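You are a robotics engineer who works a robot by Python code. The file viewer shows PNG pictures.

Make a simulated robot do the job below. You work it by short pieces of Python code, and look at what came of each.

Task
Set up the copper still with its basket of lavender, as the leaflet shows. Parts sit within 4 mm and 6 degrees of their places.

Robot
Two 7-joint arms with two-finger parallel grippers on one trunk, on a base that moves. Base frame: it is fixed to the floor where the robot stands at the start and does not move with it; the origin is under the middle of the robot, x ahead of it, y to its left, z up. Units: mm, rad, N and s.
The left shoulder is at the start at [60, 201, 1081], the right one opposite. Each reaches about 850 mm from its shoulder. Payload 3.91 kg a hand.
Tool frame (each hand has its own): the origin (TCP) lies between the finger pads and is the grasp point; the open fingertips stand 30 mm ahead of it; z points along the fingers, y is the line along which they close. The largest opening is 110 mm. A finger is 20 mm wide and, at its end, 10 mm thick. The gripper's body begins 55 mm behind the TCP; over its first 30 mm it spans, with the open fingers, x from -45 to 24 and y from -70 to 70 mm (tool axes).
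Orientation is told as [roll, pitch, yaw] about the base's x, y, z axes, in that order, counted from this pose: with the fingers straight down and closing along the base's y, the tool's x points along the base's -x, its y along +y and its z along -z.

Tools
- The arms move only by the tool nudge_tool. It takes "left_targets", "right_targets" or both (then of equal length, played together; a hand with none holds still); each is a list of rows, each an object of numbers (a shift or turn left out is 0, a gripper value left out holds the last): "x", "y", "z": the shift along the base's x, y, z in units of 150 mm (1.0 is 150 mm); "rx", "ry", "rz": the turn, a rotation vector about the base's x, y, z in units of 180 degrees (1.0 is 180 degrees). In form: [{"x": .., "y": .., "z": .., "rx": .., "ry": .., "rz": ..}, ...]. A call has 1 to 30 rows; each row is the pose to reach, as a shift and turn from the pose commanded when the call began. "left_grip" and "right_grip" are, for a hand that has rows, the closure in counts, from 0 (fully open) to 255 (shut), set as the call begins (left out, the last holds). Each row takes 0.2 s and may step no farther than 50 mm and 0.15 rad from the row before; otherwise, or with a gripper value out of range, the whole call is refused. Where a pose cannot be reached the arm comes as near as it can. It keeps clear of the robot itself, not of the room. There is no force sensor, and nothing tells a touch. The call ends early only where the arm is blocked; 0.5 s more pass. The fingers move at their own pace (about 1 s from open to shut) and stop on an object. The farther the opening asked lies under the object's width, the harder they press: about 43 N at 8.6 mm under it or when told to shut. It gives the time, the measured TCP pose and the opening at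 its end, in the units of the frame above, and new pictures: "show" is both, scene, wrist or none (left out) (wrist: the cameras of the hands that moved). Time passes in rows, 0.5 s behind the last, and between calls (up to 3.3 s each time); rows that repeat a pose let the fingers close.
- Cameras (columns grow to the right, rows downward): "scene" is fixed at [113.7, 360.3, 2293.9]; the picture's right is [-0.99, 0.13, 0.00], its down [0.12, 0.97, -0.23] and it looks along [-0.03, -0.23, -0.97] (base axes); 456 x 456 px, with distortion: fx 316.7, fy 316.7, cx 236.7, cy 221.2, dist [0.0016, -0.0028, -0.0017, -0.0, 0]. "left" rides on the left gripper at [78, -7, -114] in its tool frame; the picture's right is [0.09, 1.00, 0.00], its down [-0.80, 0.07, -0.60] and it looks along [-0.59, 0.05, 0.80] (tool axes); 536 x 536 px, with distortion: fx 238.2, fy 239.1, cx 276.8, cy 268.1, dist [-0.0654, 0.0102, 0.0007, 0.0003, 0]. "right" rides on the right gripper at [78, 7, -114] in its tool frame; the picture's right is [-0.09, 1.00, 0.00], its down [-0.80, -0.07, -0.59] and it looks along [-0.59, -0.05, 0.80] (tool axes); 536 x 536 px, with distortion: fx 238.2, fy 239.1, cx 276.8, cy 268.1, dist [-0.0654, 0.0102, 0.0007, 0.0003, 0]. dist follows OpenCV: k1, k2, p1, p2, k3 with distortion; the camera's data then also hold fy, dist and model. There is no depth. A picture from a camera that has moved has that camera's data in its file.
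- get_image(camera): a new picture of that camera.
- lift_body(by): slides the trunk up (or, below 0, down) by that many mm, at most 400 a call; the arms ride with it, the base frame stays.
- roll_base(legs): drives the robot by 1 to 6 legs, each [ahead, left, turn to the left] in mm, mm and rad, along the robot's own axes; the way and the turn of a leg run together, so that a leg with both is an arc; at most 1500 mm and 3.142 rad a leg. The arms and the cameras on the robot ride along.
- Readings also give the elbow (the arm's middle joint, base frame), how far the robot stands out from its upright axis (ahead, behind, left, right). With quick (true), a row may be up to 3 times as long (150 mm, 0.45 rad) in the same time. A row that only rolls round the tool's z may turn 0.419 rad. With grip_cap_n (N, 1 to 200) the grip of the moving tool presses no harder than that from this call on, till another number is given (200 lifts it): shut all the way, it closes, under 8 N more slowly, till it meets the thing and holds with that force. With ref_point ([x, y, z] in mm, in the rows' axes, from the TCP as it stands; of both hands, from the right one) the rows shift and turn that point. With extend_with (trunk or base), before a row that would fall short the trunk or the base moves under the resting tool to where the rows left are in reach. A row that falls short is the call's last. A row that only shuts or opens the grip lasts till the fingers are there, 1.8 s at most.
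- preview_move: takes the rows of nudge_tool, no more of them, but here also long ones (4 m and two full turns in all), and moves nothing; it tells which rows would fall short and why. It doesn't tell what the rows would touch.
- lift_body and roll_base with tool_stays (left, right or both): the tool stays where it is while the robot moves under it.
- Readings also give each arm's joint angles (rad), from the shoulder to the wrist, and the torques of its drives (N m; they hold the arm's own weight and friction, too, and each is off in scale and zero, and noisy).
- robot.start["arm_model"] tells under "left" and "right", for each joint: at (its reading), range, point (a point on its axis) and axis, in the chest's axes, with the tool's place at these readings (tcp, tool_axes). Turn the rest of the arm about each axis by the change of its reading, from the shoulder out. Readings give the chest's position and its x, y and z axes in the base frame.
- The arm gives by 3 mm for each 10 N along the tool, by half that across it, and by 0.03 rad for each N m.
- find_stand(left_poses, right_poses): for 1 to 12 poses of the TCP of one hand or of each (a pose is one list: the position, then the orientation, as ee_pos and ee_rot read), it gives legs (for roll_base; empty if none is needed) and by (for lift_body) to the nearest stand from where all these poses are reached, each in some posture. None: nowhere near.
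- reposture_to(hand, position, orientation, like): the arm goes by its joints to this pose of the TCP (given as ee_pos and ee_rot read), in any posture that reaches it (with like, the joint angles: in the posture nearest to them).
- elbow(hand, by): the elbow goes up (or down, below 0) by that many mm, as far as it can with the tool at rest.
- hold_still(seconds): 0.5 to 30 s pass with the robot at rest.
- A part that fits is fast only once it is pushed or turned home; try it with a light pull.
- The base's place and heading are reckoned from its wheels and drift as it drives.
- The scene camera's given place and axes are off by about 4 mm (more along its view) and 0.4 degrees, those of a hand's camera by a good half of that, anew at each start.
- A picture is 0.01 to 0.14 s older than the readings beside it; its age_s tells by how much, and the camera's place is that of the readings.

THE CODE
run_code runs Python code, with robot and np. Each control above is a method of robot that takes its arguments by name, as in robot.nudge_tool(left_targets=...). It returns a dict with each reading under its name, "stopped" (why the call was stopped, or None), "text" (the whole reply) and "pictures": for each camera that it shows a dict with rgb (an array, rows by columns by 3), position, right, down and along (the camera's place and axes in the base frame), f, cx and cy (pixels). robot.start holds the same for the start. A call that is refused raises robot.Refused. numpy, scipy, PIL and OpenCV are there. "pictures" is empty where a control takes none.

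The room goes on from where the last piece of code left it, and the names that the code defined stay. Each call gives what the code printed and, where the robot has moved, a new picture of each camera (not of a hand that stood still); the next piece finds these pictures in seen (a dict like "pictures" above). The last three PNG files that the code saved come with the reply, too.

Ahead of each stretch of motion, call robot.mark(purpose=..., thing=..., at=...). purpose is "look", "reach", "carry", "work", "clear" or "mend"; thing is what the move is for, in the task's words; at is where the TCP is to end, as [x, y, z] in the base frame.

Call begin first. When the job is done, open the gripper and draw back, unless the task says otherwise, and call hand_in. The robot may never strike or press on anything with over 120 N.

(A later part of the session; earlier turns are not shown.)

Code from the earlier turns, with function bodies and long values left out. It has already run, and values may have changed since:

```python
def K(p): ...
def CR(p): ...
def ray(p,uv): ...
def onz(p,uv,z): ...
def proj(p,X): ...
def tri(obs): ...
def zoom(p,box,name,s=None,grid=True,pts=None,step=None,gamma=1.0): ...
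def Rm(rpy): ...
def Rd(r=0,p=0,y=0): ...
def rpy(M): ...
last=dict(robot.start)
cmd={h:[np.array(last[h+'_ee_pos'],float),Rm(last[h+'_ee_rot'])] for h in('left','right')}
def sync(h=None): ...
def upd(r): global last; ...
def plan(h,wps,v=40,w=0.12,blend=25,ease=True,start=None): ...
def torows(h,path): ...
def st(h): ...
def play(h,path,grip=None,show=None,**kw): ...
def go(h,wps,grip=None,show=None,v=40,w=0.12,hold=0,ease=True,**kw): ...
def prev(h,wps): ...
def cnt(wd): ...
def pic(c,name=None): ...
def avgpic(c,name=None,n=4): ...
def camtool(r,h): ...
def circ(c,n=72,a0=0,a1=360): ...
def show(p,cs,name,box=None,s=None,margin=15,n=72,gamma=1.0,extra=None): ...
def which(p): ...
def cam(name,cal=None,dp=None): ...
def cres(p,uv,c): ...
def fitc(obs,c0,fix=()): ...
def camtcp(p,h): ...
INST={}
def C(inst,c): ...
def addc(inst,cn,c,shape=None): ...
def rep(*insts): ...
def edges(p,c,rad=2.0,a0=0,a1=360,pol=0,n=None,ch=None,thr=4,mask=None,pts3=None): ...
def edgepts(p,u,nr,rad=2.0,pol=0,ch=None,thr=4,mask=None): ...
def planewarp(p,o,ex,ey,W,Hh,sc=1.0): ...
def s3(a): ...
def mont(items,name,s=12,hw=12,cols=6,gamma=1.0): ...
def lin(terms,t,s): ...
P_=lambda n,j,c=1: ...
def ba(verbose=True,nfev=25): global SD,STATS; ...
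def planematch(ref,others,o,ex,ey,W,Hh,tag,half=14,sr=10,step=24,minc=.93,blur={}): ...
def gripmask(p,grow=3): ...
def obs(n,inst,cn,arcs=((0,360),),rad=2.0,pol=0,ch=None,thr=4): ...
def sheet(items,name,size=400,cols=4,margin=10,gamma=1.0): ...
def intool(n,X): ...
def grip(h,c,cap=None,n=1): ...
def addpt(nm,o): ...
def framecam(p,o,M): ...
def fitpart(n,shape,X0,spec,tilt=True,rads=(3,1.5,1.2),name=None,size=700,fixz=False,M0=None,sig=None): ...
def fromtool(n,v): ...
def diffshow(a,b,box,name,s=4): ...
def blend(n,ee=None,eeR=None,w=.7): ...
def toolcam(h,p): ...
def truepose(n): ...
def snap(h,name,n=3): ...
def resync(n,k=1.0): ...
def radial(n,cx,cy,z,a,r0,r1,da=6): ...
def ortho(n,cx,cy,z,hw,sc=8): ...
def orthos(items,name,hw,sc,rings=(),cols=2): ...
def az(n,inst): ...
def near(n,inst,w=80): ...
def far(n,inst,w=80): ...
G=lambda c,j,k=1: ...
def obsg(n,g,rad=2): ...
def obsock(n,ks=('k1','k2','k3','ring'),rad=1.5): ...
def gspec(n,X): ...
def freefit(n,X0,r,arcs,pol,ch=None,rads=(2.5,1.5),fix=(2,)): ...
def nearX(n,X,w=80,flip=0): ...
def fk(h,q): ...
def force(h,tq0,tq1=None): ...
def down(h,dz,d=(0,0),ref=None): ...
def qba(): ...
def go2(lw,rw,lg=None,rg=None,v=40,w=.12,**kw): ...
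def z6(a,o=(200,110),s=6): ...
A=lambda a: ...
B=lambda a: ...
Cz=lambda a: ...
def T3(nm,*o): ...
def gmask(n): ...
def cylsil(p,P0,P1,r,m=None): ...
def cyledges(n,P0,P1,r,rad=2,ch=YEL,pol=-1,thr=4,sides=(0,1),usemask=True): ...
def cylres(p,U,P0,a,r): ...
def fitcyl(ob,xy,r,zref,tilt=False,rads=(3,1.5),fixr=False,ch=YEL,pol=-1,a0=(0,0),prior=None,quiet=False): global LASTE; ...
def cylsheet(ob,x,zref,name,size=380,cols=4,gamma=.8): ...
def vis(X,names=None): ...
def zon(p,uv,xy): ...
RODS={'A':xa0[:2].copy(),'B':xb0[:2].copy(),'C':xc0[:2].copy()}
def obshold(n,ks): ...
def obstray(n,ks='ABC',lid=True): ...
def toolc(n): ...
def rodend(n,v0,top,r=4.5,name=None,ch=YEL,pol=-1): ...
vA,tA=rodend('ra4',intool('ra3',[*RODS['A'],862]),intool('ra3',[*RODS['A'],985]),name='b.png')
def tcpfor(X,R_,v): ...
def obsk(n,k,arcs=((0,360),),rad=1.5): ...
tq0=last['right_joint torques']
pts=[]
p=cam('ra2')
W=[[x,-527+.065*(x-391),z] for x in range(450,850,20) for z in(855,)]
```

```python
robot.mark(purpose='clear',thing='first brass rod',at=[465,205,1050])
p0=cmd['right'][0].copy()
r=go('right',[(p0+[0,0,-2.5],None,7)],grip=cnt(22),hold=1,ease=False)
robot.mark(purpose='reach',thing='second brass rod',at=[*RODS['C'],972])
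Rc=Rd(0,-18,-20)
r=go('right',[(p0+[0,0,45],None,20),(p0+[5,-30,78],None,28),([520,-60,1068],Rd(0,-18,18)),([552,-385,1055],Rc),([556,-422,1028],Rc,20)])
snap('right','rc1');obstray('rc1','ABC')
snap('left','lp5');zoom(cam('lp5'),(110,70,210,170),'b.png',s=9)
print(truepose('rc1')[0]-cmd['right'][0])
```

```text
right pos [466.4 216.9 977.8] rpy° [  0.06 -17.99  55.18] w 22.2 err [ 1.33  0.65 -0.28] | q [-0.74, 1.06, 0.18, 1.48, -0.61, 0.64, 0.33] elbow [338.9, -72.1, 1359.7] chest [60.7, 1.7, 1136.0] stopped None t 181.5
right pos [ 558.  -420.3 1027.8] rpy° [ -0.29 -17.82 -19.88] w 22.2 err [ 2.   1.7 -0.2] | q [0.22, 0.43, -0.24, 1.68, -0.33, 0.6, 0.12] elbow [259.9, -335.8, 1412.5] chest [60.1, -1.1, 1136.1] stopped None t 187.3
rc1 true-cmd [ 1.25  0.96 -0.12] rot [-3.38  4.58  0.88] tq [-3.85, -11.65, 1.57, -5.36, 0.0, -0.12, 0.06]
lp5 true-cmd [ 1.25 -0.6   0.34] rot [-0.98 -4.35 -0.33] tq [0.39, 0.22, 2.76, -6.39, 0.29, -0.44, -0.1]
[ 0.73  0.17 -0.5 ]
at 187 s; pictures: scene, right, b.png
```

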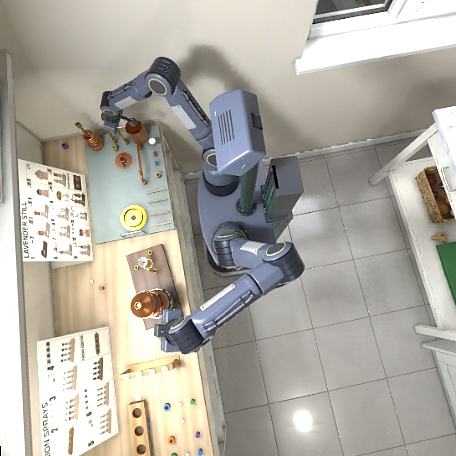

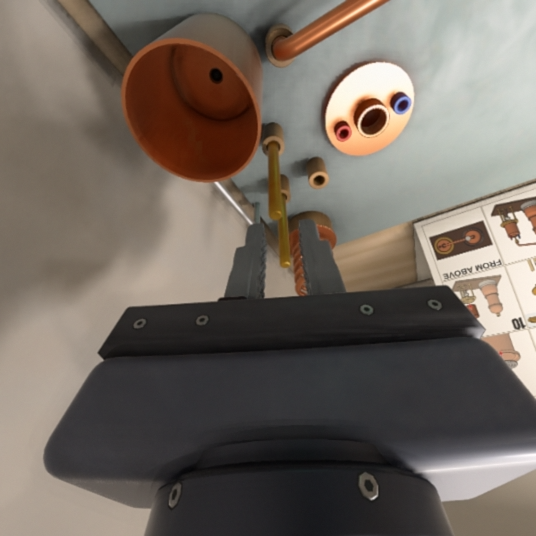

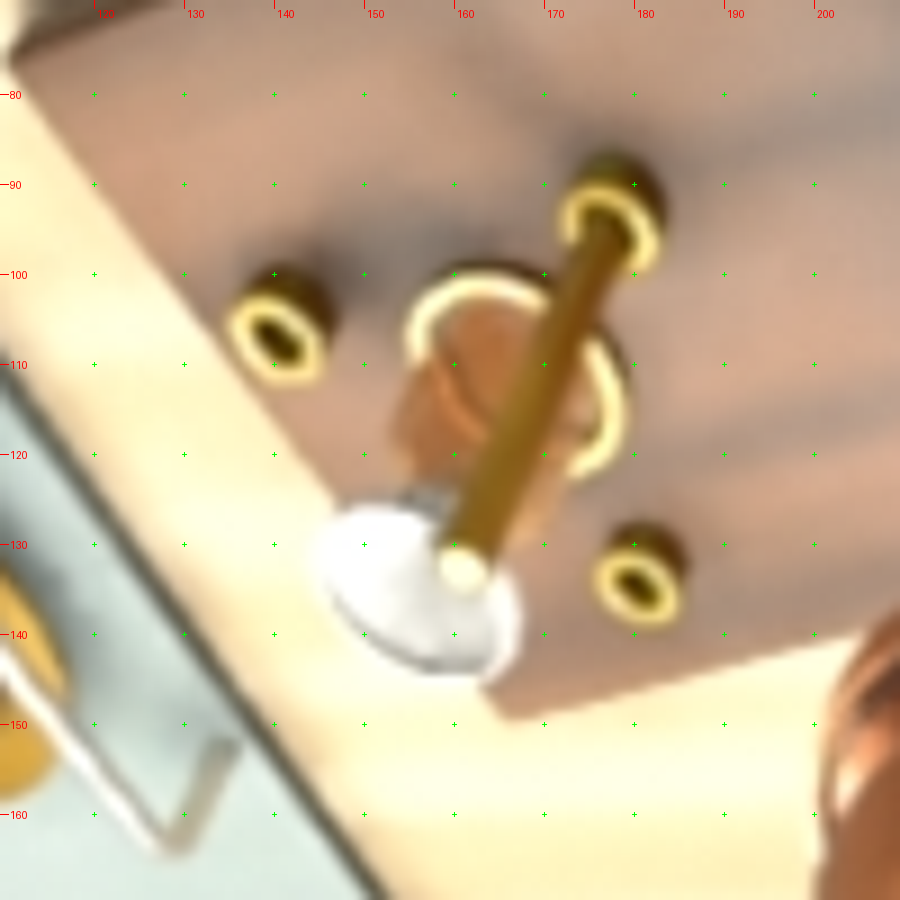

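```python
obsk('lp5','k1');obsk('lp5','k3');obsk('lp5','k2',near('lp5','k2',110));qba();print(zon(cam('lp5'),(160.9,132.9),C('k2','in')[:2]))
rep('hA','hB','hC');RODS['C']=(RODS['C']+INST['hC'][1][:2])/2
resync('rc1',.8)
r=go('right',[([*RODS['C'],1003],Rc,16),([*RODS['C'],972],Rc,14)])
snap('right','rc2');obstray('rc2','AC')
off=intool('rc2',[*RODS['C'],972]);print('rod in tool',off)
if abs(off[1])<1.7:
    grip('right',255,cap=20)
    snap('right','rc3');obstray('rc3','AC')
zoom(cam('rc2'),(160,90,360,310),'a.png',s=4,gamma=.8)
```

```text
[465.41 216.28 994.59]
hA xy [ 612.24 -398.6 ] sd [0.37 0.38] {'in': (891.4, 6.5), 'out': (890.4, 10.2)}
hB xy [ 615.08 -443.77] sd [0.39 0.44] {'in': (891.0, 6.5), 'out': (890.0, 10.2)}
hC xy [ 558.85 -426.9 ] sd [0.34 0.41] {'in': (891.3, 6.5), 'out': (890.3, 10.2)}
resync [ 0.58  0.13 -0.39] [-4.49  5.2   0.52]
right pos [ 558.7 -427.6  973.1] rpy° [ -0.29 -17.82 -19.88] w 22.2 err [ 0.   -0.82  1.1 ] | q [0.26, 0.55, -0.24, 1.7, -0.32, 0.46, 0.11] elbow [289.3, -343.3, 1392.1] chest [60.1, -1.2, 1136.2] stopped None t 188.9
rc2 true-cmd [-0.61 -0.77  1.13] rot [-3.58  4.16  0.81] tq [-3.56, -12.09, 1.51, -5.04, 0.08, -0.14, 0.01]
rod in tool [-0.67 -0.02  0.61]
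right pos [ 558.7 -428.1  973.6] rpy° [ -0.4  -18.22 -19.88] w 8.9 err [ 0.   -1.32  1.6 ] | q [0.26, 0.55, -0.25, 1.7, -0.32, 0.45, 0.11] elbow [289.3, -343.3, 1392.1] chest [60.0, -1.1, 1136.2] stopped None t 190.3
rc3 true-cmd [-0.54 -0.58  1.68] rot [-7.16 -0.9   0.15] tq [-4.04, -11.9, 1.15, -3.48, 0.05, 0.0, 0.07]
at 190 s; pictures: scene, right, a.png
```

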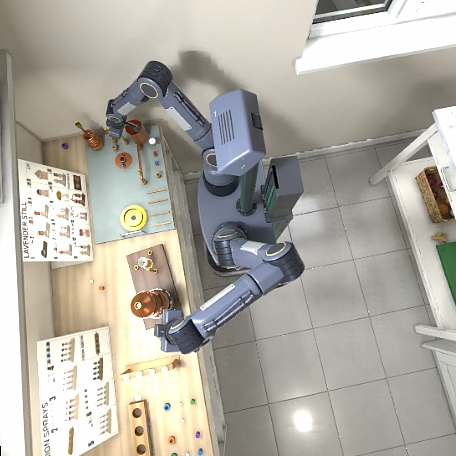

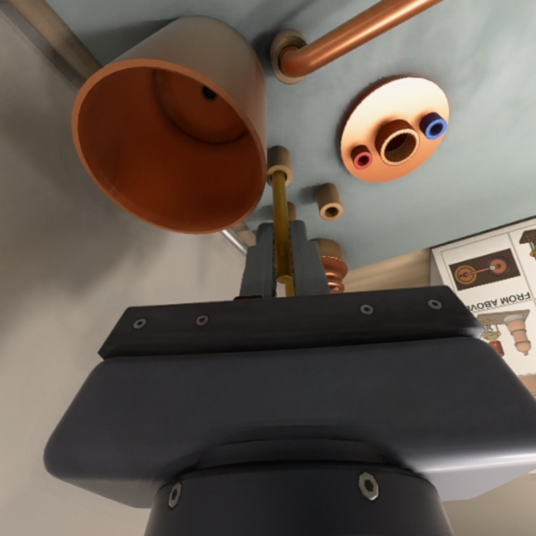

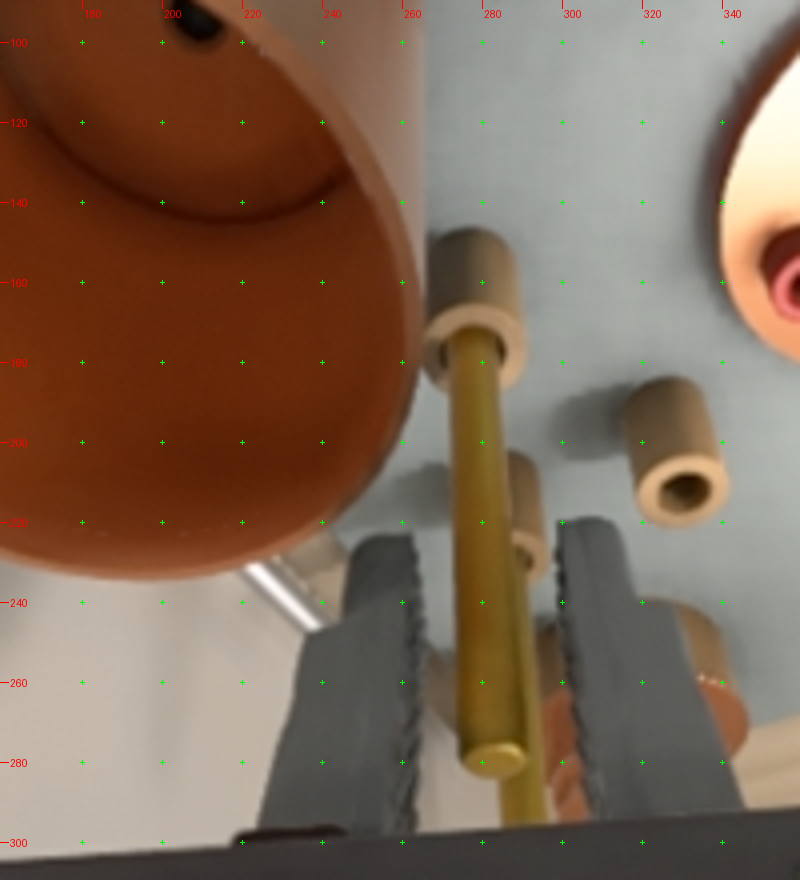

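```python
robot.mark(purpose='carry',thing='second brass rod into a board socket',at=[547,188,980])
tC=intool('rc3',[*RODS['C'],985]);vC=intool('rc3',[*RODS['C'],862]);print(tC,vC,intool('rc2',[*RODS['C'],985]),intool('rc2',[*RODS['C'],862]))
tC[1]=0;vC[1]=0
Rp=Rd(0,-18,50);K3=C('k3','out')[:2]
tg=tcpfor([*K3,890],Rp,vC);print(tg,Rp@(vC-tC)/123)
p0=cmd['right'][0].copy()
wps=[(p0+[0,0,40],None,14),(p0+[3,8,70],None,22),([566,-330,1062],Rd(0,-18,-12),32),([562,110,1062],Rd(0,-18,44)),([tg[0]+3,tg[1]-6,1050],Rp,26),(tg+[0,0,25],Rp,20),(tg,Rp,14)]
prev('right',wps)
r=go('right',wps)
snap('right','rc5');snap('left','lp6')
zoom(cam('rc5'),(200,100,360,300),'a.png',s=5)
zoom(cam('lp6'),(140,90,220,170),'b.png',s=12)
```

```text
[ -4.44   0.19 -11.3 ] [ 33.85   0.94 105.59] [ -4.63  -0.02 -11.71] [ 32.96   0.49 105.41]
[ 546.6   187.73 1000.88] [-0. -0. -1.]
every row is in reach
right pos [ 545.3  188.  1001.1] rpy° [ -0.06 -18.05  50.02] w 8.9 err [-1.3   0.27  0.22] | q [-0.63, 1.07, 0.17, 1.31, -0.53, 0.75, 0.18] elbow [361.3, -93.8, 1349.5] chest [60.6, 2.3, 1135.1] stopped None t 196.4
rc5 true-cmd [-1.57 -0.21  0.24] rot [ 0.42 -1.22 -0.28] tq [-4.21, -16.32, 2.65, -5.36, -0.05, -0.3, 0.03]
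lp6 true-cmd [0.4  1.09 0.04] rot [-0.94 -3.29  1.32] tq [0.26, 0.37, 2.84, -6.35, 0.27, -0.45, -0.07]
at 196 s; pictures: scene, right, a.png, b.png
```

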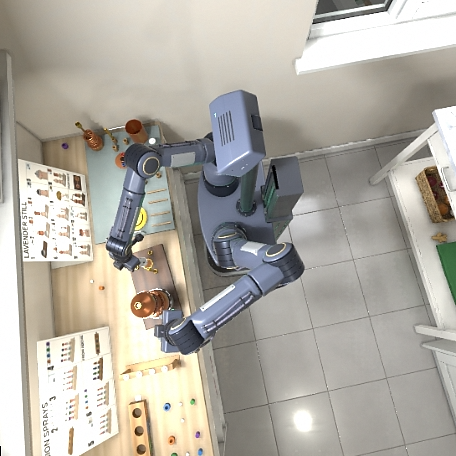

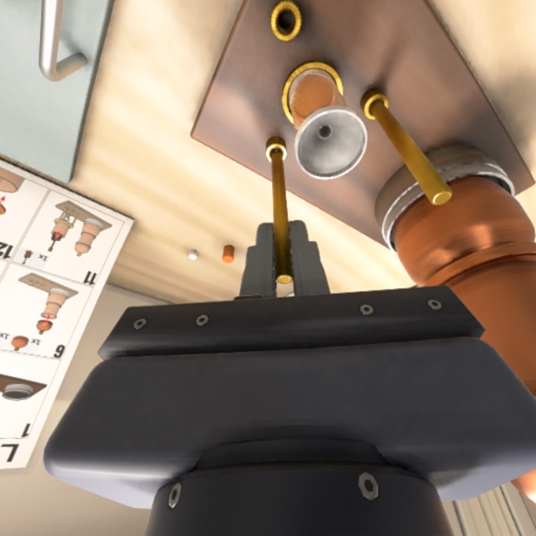

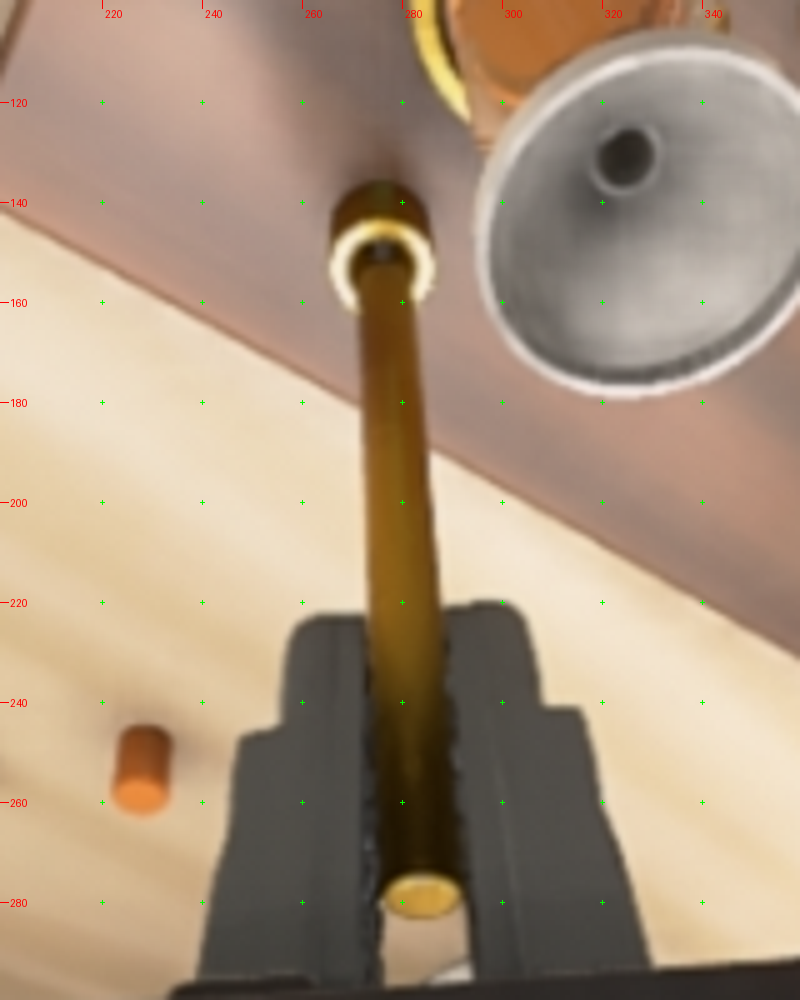

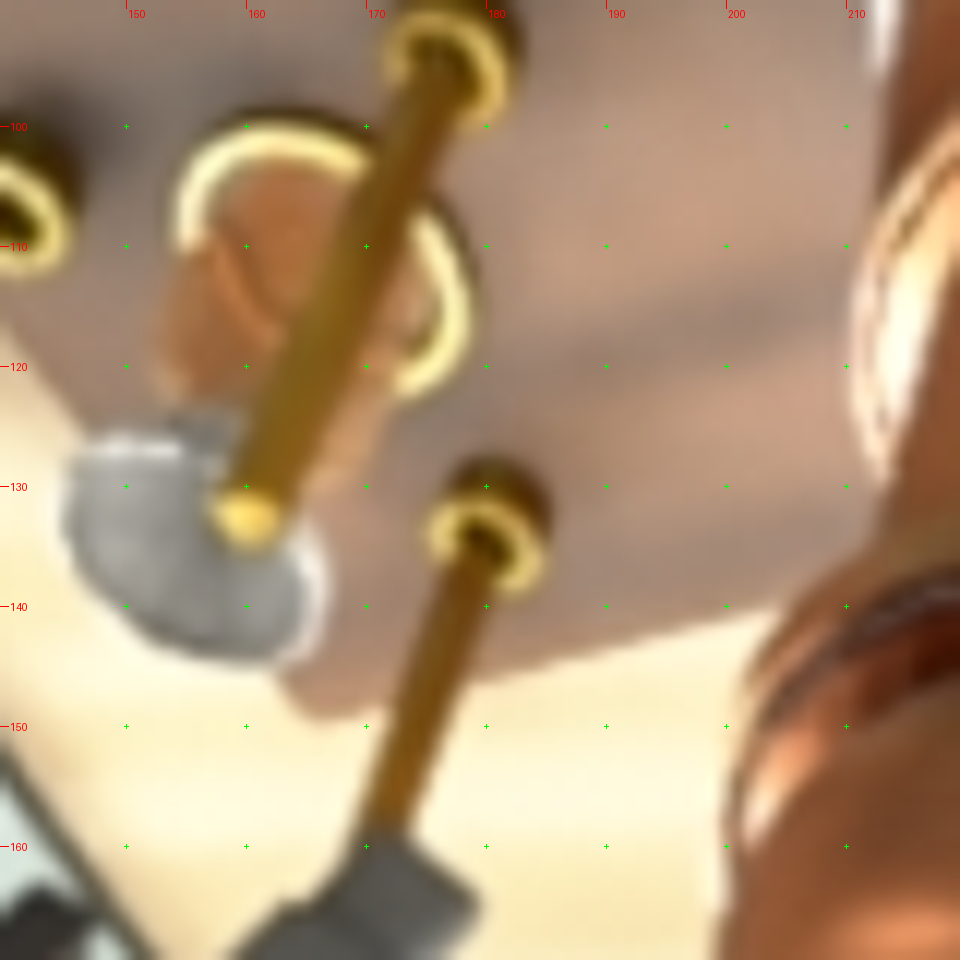

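```python
def obsb(n,full=(),part=('k1','k2','k3'),ring=True):
    for k in full: obsk(n,k)
    for k in part:
        if k not in full: obsk(n,k,near(n,k,115))
    if ring: obsk(n,'ring',near(n,'ring',85))
obsb('rc5',('k1',));obsb('lp6',('k1',),ring=False);qba()
def rodcheck(n,nl,v,t,k):
    E=fromtool(n,v);T_=fromtool(n,t);print('rod end',E,'top',T_,'socket',C(k,'in'),'off',E[:2]-C(k,'in')[:2])
    a_=(T_-E)/np.linalg.norm(T_-E)
    for nn,png,Ln in((nl,'b.png',60),(n,'a.png',30)):
        p=cam(nn);u=np.vstack([proj(p,S_) for S_,X in cylsil(p,E,E+a_*Ln,4.5,10)]+[proj(p,circ(C(k,c),30)) for c in('in','out')]+[proj(p,circ(np.r_[E,4.5],24))])
        c=proj(p,E+a_*8).astype(int);zoom(p,(c[0]-18,c[1]-18,c[0]+18,c[1]+18),png,s=22,pts=u,grid=False,gamma=.75)
    return E
E=rodcheck('rc5','lp6',vC,tC,'k3')
```

```text
rod end [546.12 187.92 890.34] top [ 546.1   188.07 1013.34] socket [546.9  188.02 883.17   5.89] off [-0.78 -0.09]
at 196 s; pictures: b.png, a.png
```

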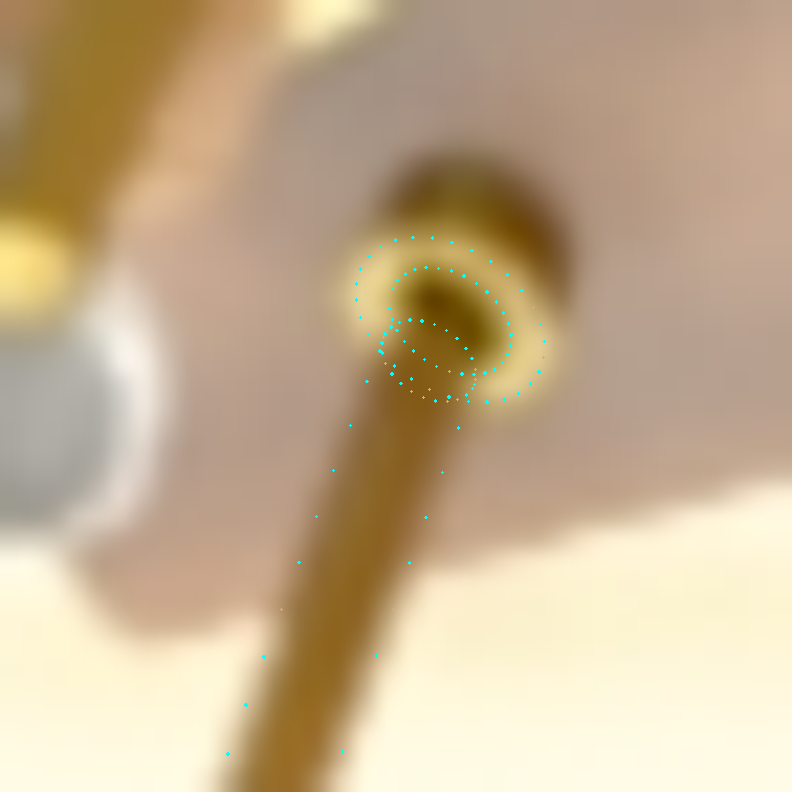

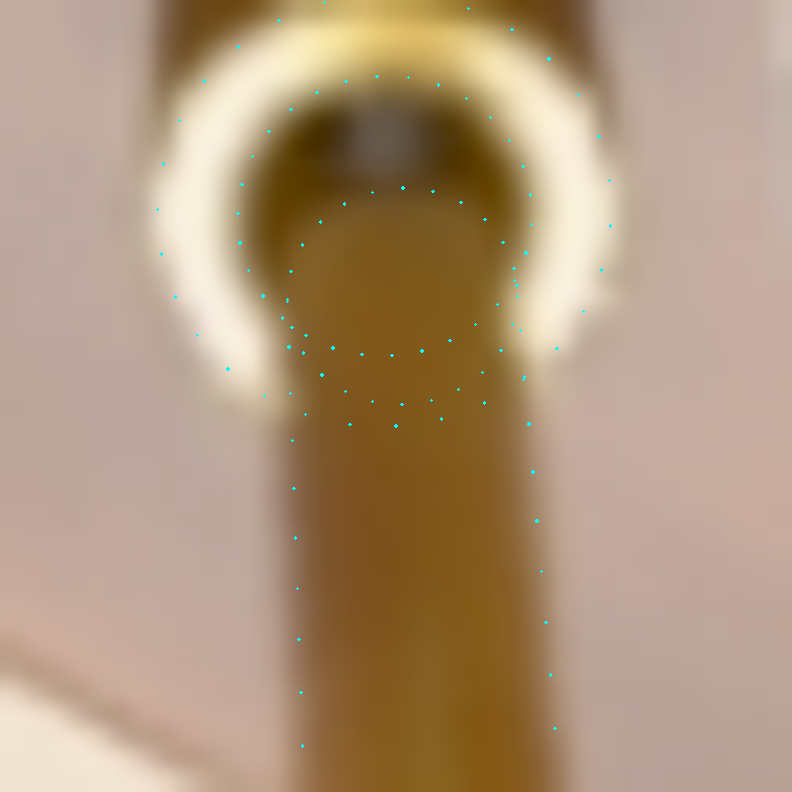

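```python
robot.mark(purpose='work',thing='second brass rod: press home',at=[547,188,980])
tq0=last['right_joint torques'];p0=cmd['right'][0].copy()
r=go('right',[(p0+[.6,0,-4],None,5),(p0+[.6,0,-24.5],None,7)],ease=False);force('right',tq0)
snap('right','rc6');obsb('rc6',('k1',));qba();print(fromtool('rc6',vC),fromtool('rc6',tC))
diffshow('rc5','rc6',(240,130,320,300),'a.png',5)
```

```text
right pos [546.7 188.4 980.7] rpy° [  0.   -18.28  49.96] w 8.9 err [-0.5   0.67  4.32] | q [-0.62, 1.1, 0.15, 1.32, -0.54, 0.7, 0.19] elbow [367.5, -88.5, 1338.6] chest [60.1, 2.1, 1135.3] stopped None t 197.6
force on tool ~ [ 0.4 -0.3  8.9] moment [ 0.1  -0.19 -0.05]
rc6 true-cmd [-0.6   0.12  4.63] rot [ 3.92 -3.3  -1.09] tq [-3.12, -11.03, 1.63, -2.54, 0.16, 0.44, 0.0]
[547.   188.36 869.72] [546.86 188.14 992.71]
at 198 s; pictures: scene, right, a.png
```

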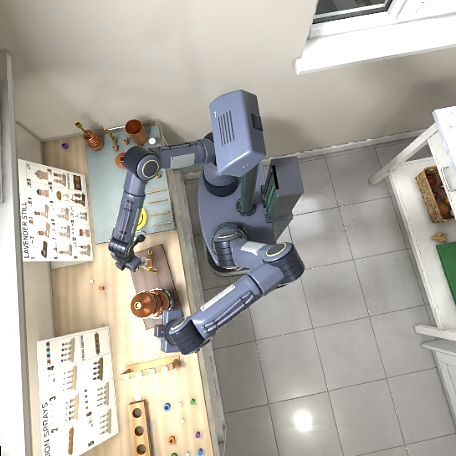

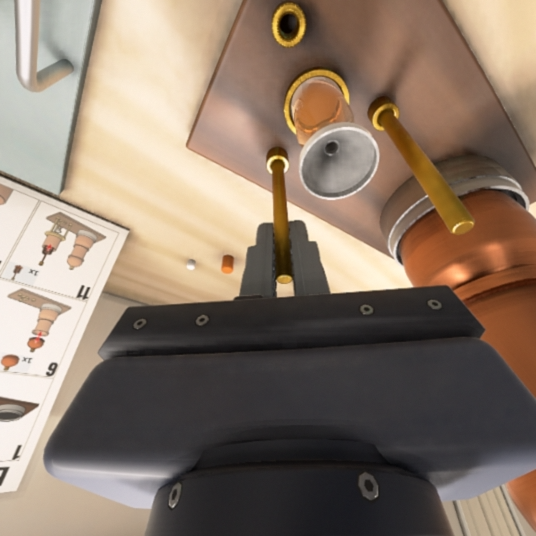

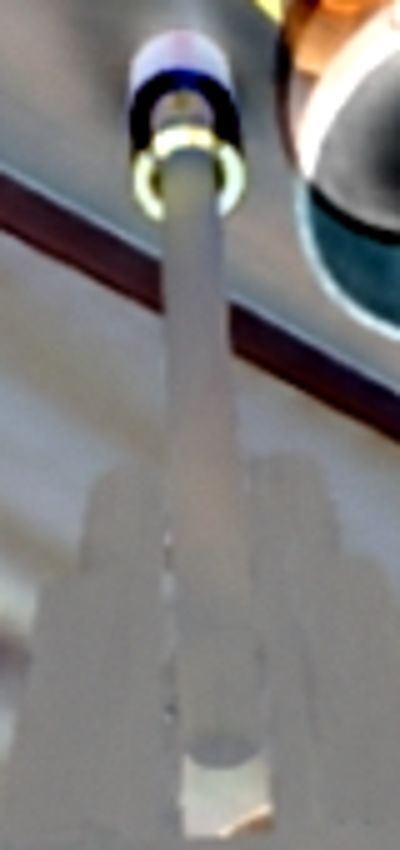

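```python
robot.mark(purpose='work',thing='second brass rod: light pull',at=[547,188,983])
f=down('right',-7.5,(0,0),ref=tq0)
```

```text
right pos [546.8 188.4 980.7] rpy° [  0.11 -18.11  49.96] w 8.9 err [-0.4   0.67 -3.18] | q [-0.62, 1.1, 0.15, 1.32, -0.54, 0.7, 0.19] elbow [362.6, -89.8, 1339.5] chest [62.7, 1.7, 1134.7] stopped None t 198.1
moved 0.0
force on tool ~ [ 2.5  3.3 -7.9] moment [ 0.17 -0.19 -0.02]
at 198 s; pictures: scene
```

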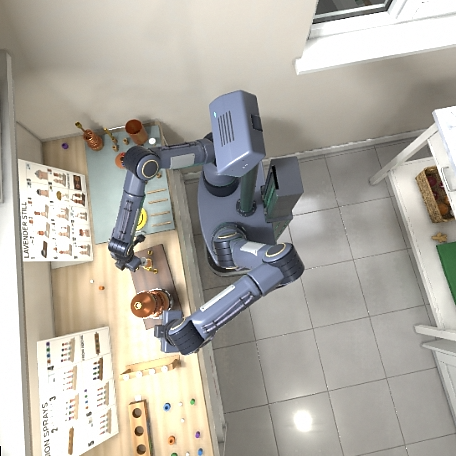

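```python
robot.mark(purpose='clear',thing='second brass rod',at=[547,175,1050])
p0=cmd['right'][0].copy()
r=go('right',[(p0+[0,0,-3],None,7)],grip=cnt(24),hold=1,ease=False)
RODS['B']=(RODS['B']+INST['hB'][1][:2])/2
robot.mark(purpose='reach',thing='third brass rod',at=[*RODS['B'],979])
Rb=Rd(0,-18,-55)
wps=[(p0+[0,0,42],None,20),(p0+[3,-30,72],None,28),([585,-90,1062],Rd(0,-18,0)),([606,-395,1052],Rb),([612,-437,1030],Rb,20)]
prev('right',wps+[([*RODS['B'],979],Rb)])
r=go('right',wps)
snap('right','rb1');obstray('rb1','ABC')
print(truepose('rb1')[0]-cmd['right'][0])
```

```text
right pos [546.3 187.5 982.9] rpy° [ -0.23 -17.82  50.08] w 24.0 err [-0.9  -0.23  2.02] | q [-0.63, 1.1, 0.15, 1.31, -0.54, 0.72, 0.19] elbow [364.5, -88.9, 1340.5] chest [61.5, 1.1, 1135.1] stopped None t 198.8
every row is in reach
right pos [ 612.7 -437.4 1032. ] rpy° [ -0.17 -17.82 -54.83] w 24.0 err [ 0.7 -0.4  2. ] | q [0.02, 0.64, -0.45, 1.39, -0.33, 0.79, 0.78] elbow [321.7, -296.1, 1386.0] chest [61.6, -0.1, 1135.3] stopped None t 204.4
rb1 true-cmd [-0.18  0.21  2.3 ] rot [1.11 4.98 1.89] tq [-4.89, -13.29, 0.08, -5.72, -0.2, -0.03, 0.06]
few edges rb1 lid hin
few edges rb1 pB in
[-0.05  0.35  1.9 ]
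at 204 s; pictures: scene, right
```

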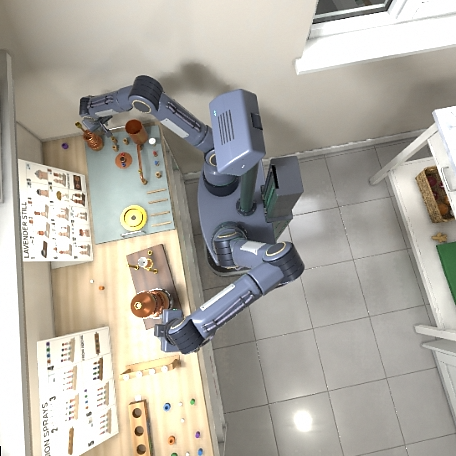

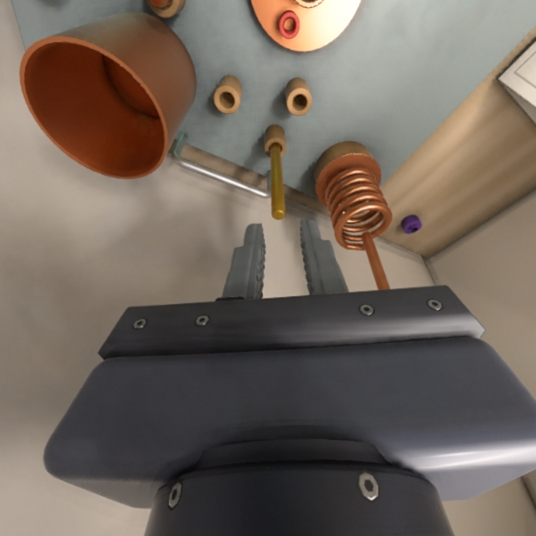

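```python
resync('rb1',.8)
r=go('right',[([*RODS['B'],1005],Rb,16),([*RODS['B'],979],Rb,14)])
snap('right','rb2');obstray('rb2','ABC')
off=intool('rb2',[*RODS['B'],979]);print('rod in tool',off)
if abs(off[1])<1.7:
    grip('right',255,cap=20)
    snap('right','rb3');obstray('rb3','ABC')
zoom(cam('rb2'),(200,110,440,310),'a.png',s=4,gamma=.8)
```

```text
resync [-0.04  0.28  1.52] [1.2  4.97 2.08]
right pos [ 615.  -444.2  978.6] rpy° [ -0.29 -17.82 -54.83] w 24.0 err [-0.  -0.4 -0.4] | q [0.07, 0.74, -0.44, 1.4, -0.32, 0.67, 0.78] elbow [348.9, -303.2, 1365.4] chest [61.7, -0.2, 1135.3] stopped None t 205.8
rb2 true-cmd [-0.76  0.08 -0.21] rot [0.41 6.07 0.99] tq [-5.17, -13.69, 0.14, -5.89, -0.08, -0.03, 0.04]
few edges rb2 lid hin
few edges rb2 pB in
rod in tool [-0.98  0.02 -0.49]
right pos [ 615.5 -441.8  978.5] rpy° [ -0.29 -17.82 -54.95] w 8.9 err [ 0.5  2.  -0.5] | q [0.07, 0.74, -0.44, 1.4, -0.32, 0.67, 0.79] elbow [348.2, -302.4, 1365.6] chest [61.5, -0.1, 1135.3] stopped None t 207.2
rb3 true-cmd [ 0.17  1.96 -0.18] rot [-0.31  5.31 -0.36] tq [-5.24, -12.99, 0.09, -4.54, -0.08, -0.05, 0.06]
few edges rb3 lid hin
few edges rb3 pB in
at 207 s; pictures: scene, right, a.png
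```

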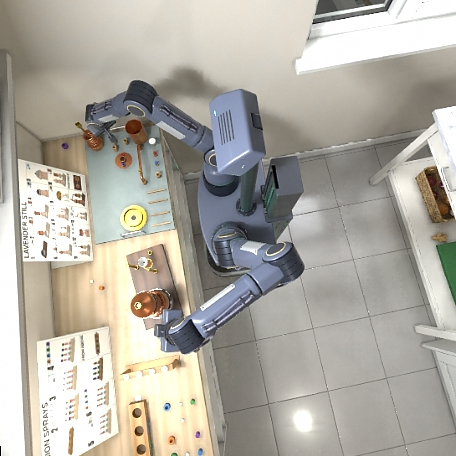

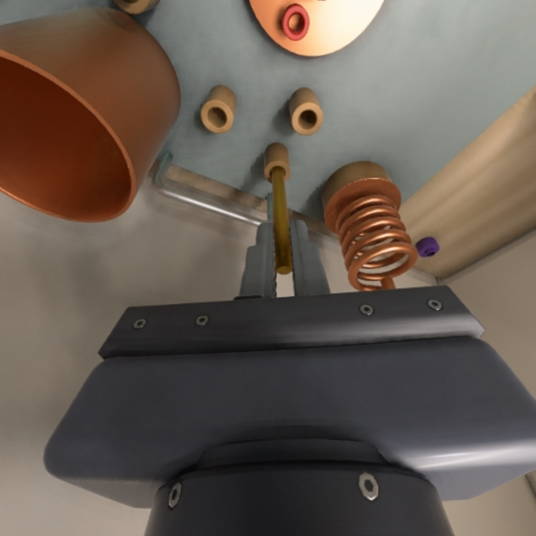

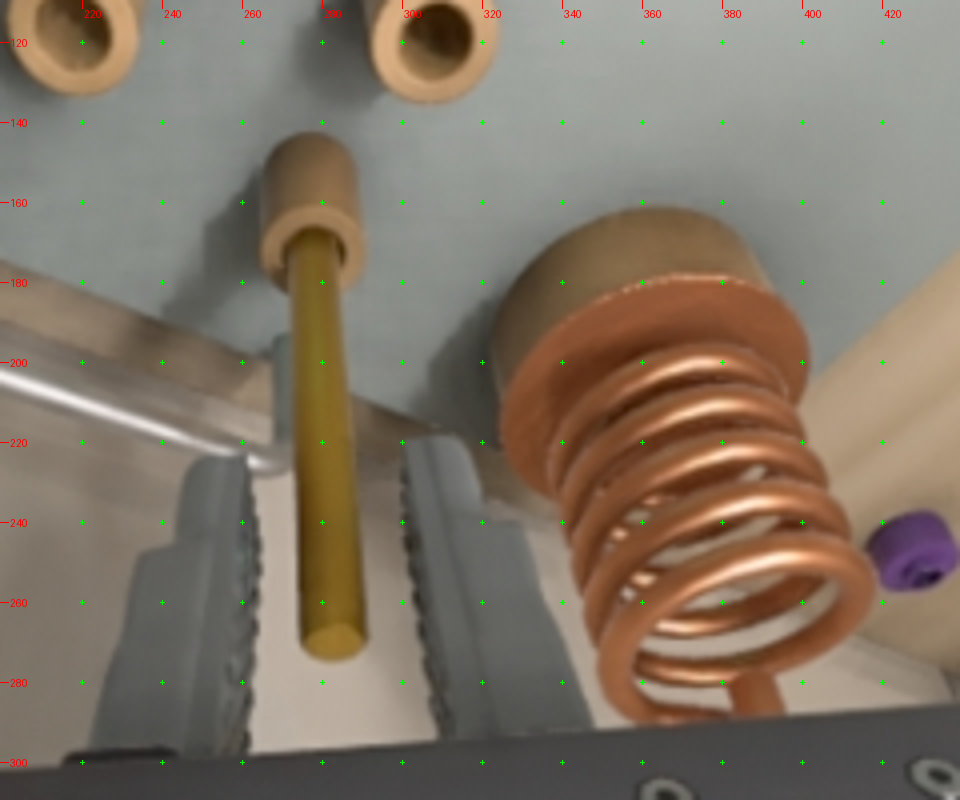

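```python
tB=intool('rb3',[*RODS['B'],985]);vB=intool('rb3',[*RODS['B'],862]);print(tB,vB,intool('rb2',[*RODS['B'],985]),intool('rb2',[*RODS['B'],862]))
tiles=[]
for n in('rb2','rb3'):
    p=cam(n);u=np.vstack([proj(p,circ([*RODS['B'],985,4.5],20))]+[proj(p,S_) for S_,X in cylsil(p,[*RODS['B'],891],[*RODS['B'],985],4.5,20)])
    zoom(p,(255,150,305,290),n+'.png',s=8,pts=u,grid=False,gamma=.7)
```

```text
[-2.68 -0.97 -5.61] [ 35.09  -0.31 111.45] [-2.87 -0.1  -6.19] [ 34.65   0.45 110.94]
at 207 s; pictures: rb2.png, rb3.png
```

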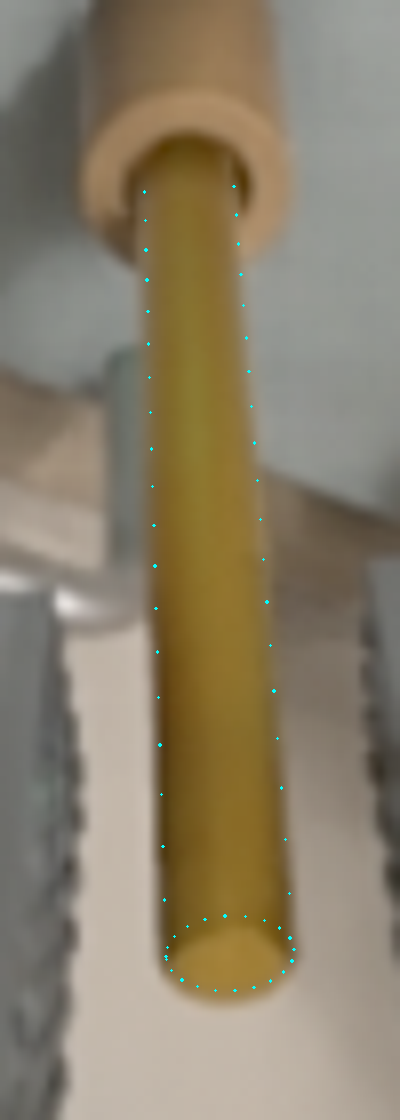

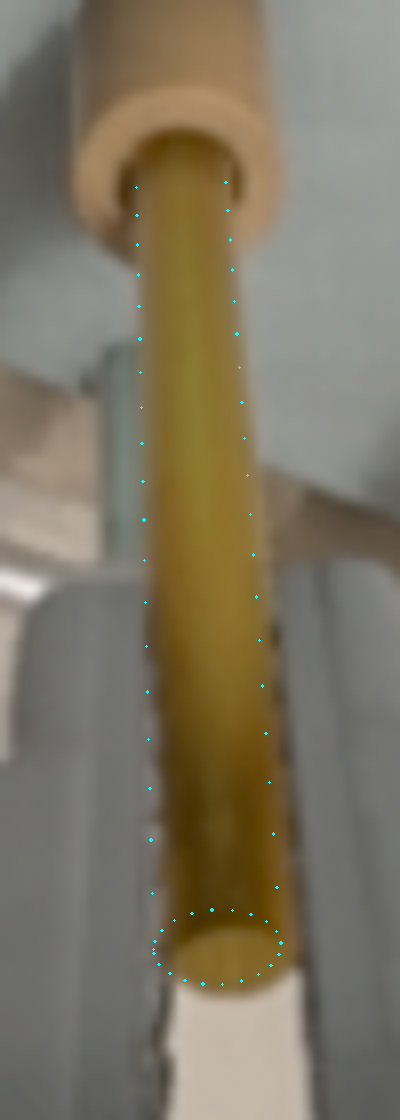

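```python
robot.mark(purpose='carry',thing='third brass rod into a board socket',at=[482,131,987])
tB[1]=0;vB[1]=0
resync('rb3',.8)
Rp=Rd(0,-18,22);K1=C('k1','out')[:2]
tg=tcpfor([*K1,890],Rp,vB);print(tg,Rp@(vB-tB)/123)
p0=cmd['right'][0].copy()
wps=[(p0+[0,-.5,40],None,14),(p0+[-2,10,68],None,22),([595,-330,1066],Rd(0,-18,-42),32),([500,60,1058],Rd(0,-18,18)),([tg[0]+2,tg[1]-8,1046],Rp,26),(tg+[0,0,22],Rp,20),(tg,Rp,14)]
prev('right',wps)
r=go('right',wps)
snap('right','rb5');snap('left','lp7')
obsb('rb5',(),('k1','k2'));obsb('lp7',(),ring=False);qba()
E=rodcheck('rb5','lp7',vB,tB,'k1')
```

```text
resync [ 0.23  0.97 -0.13] [-1.41  5.59  0.2 ]
[ 480.93  130.73 1006.84] [ 0.  0. -1.]
every row is in reach
right pos [ 481.7  129.4 1008.4] rpy° [  0.23 -17.93  22.  ] w 8.8 err [ 0.77 -1.33  1.56] | q [-0.82, 0.87, -0.03, 1.68, -0.59, 0.63, 0.86] elbow [297.9, -101.1, 1404.7] chest [61.1, 1.3, 1135.4] stopped None t 213.4
rb5 true-cmd [ 0.21 -1.81  1.46] rot [3.01 3.13 0.99] tq [-3.33, -13.13, 1.54, -5.11, -0.1, -0.11, 0.01]
lp7 true-cmd [ 0.86  0.41 -0.7 ] rot [-0.79 -3.88  0.19] tq [0.4, 0.36, 3.06, -6.36, 0.28, -0.43, -0.09]
rod end [482.05 129.64 890.97] top [ 482.2   129.18 1013.96] socket [481.91 131.12 883.26   5.92] off [ 0.14 -1.49]
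at 213 s; pictures: scene, right, b.png, a.png
```

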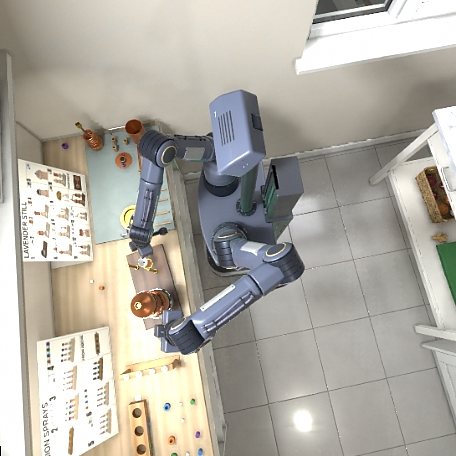

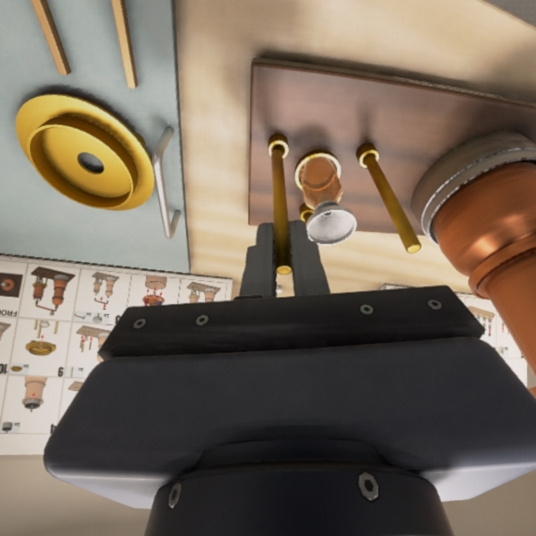

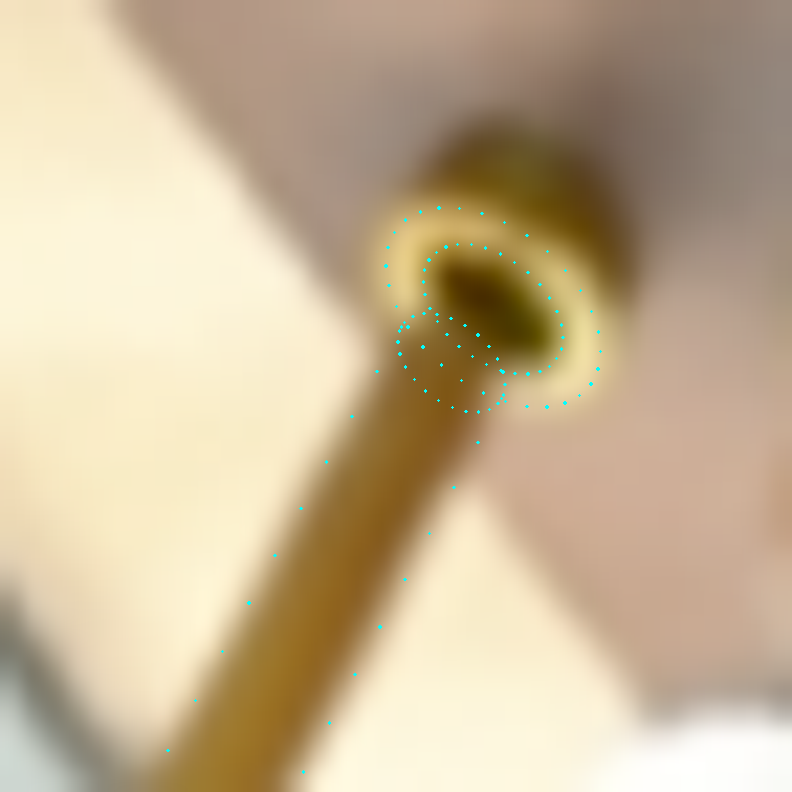

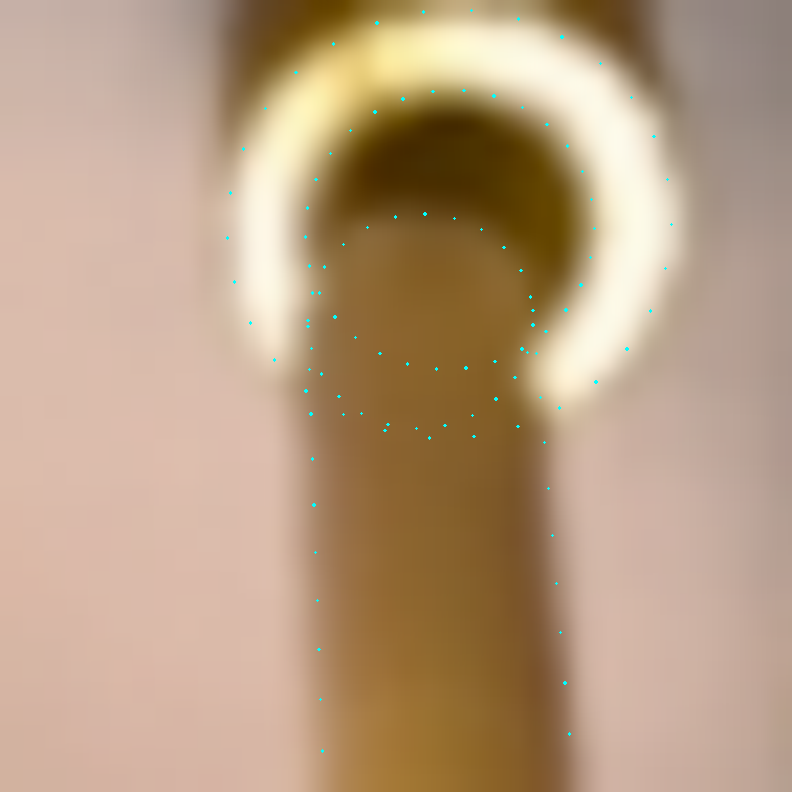

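```python
robot.mark(purpose='work',thing='third brass rod: press home',at=[482,131,987])
tq0=last['right_joint torques'];p0=cmd['right'][0].copy()
r=go('right',[(p0+[-.1,1.6,-2],None,3),(p0+[-.1,1.6,-25.3],None,7)],ease=False);f=force('right',tq0)
snap('right','rb6');obsb('rb6',(),('k1','k2'));qba();print(fromtool('rb6',vB),fromtool('rb6',tB))
diffshow('rb5','rb6',(240,130,320,300),'a.png',5)
```

```text
right pos [481.9 130.8 986.2] rpy° [  0.06 -17.99  22.  ] w 8.8 err [ 1.07 -1.53  4.66] | q [-0.83, 0.92, -0.06, 1.68, -0.61, 0.58, 0.88] elbow [299.8, -87.0, 1396.6] chest [60.0, 0.8, 1135.0] stopped None t 214.8
force on tool ~ [ 1.6 -1.2 10.8] moment [-0.19  0.03 -0.03]
rb6 true-cmd [ 0.53 -1.8   4.97] rot [ 0.38  0.4  -0.25] tq [-2.81, -8.01, 2.01, -2.04, 0.43, -0.02, 0.03]
[482.11 131.38 869.71] [481.95 131.2  992.71]
at 215 s; pictures: scene, right, a.png
```

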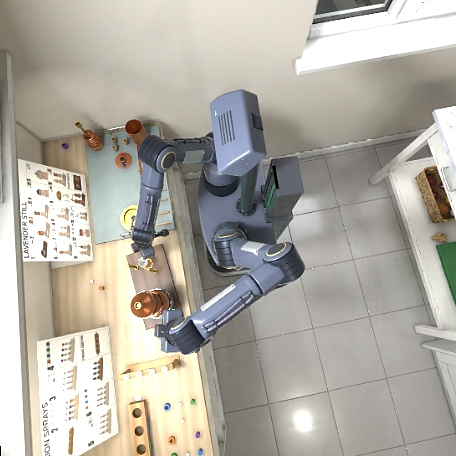

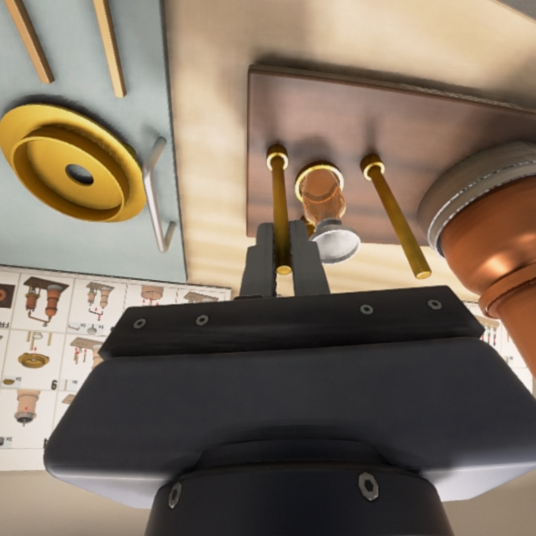

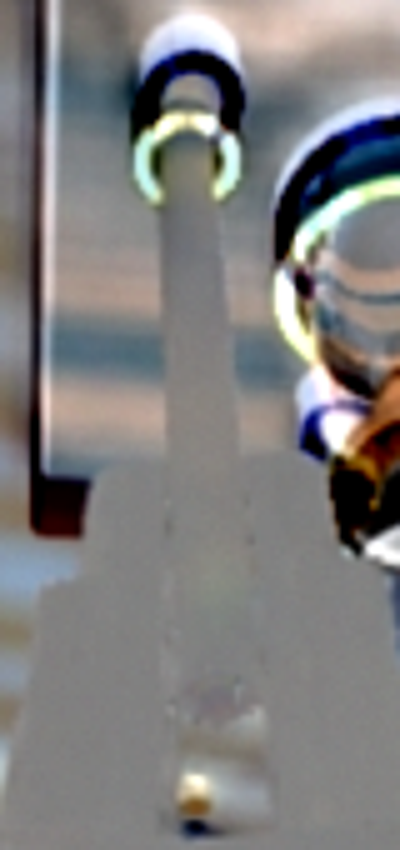

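```python
robot.mark(purpose='work',thing='third brass rod: light pull',at=[482,131,989])
f=down('right',-7.7,(0,-.8),ref=tq0)
print(vis(np.array([547,-41.7,868.]))) 
for n in('g1c','col3'):
    p=cam(n);print(n,p['position'])
zoom(cam('g1c'),(0,130,90,260),'a.png',s=8,gamma=.8)
zoom(cam('col3'),(10,110,130,240),'b.png',s=8,gamma=.8)
```

```text
right pos [481.9 130.8 986.2] rpy° [ -0.06 -17.99  21.89] w 8.8 err [ 1.07 -0.73 -3.04] | q [-0.83, 0.92, -0.06, 1.68, -0.61, 0.58, 0.88] elbow [299.9, -84.6, 1396.2] chest [61.6, 0.2, 1134.9] stopped None t 215.4
moved 0.0
force on tool ~ [ 4.3  1.6 -5.3] moment [-0.19 -0.   -0.06]
[('sv5', 190, -113, 50), ('bas1', 215, -122, 63), ('sv3', 225, -113, 56), ('pot2', 230, 48, 63), ('rb6', 295, 141, 43), ('fn6', 300, 122, 46), ('fn5', 301, 122, 47), ('pot1', 308, 50, 69), ('rb5', 309, 141, 46), ('fn4', 319, 122, 50), ('fn7', 337, 124, 55), ('l0', 438, 168, 54), ('sv8', 532, 112, 36), ('bas3', 536, 112, 36), ('r2', 539, -123, 44), ('r3', 539, -123, 44), ('col4', 541, 115, 35), ('col5', 541, 115, 35), ('sv7', 548, 112, 38), ('g2d', 555, 112, 40), ('col3', 556, 116, 37), ('g2e', 556, 112, 40), ('g2f', 557, 112, 39), ('g2c', 560, 112, 40), ('sv6', 566, 112, 40), ('sv9', 567, 112, 41), ('sv2', 568, 114, 40), ('bas4', 569, 112, 41), ('dm7', 590, 117, 39), ('dm6', 591, 117, 39), ('bas2', 605, 112, 45), ('dm5', 607, 117, 41), ('lp1', 751, 123, 40), ('lp3', 751, 123, 39), ('lp4', 751, 123, 39), ('lp5', 751, 123, 39), ('lp7', 751, 123, 39), ('lp2', 752, 123, 39), ('lp6', 752, 123, 39)]
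g1c [ 384.89  347.04 1142.4 ]
col3 [ 353.11  354.68 1206.42]
at 215 s; pictures: scene, a.png, b.png
```

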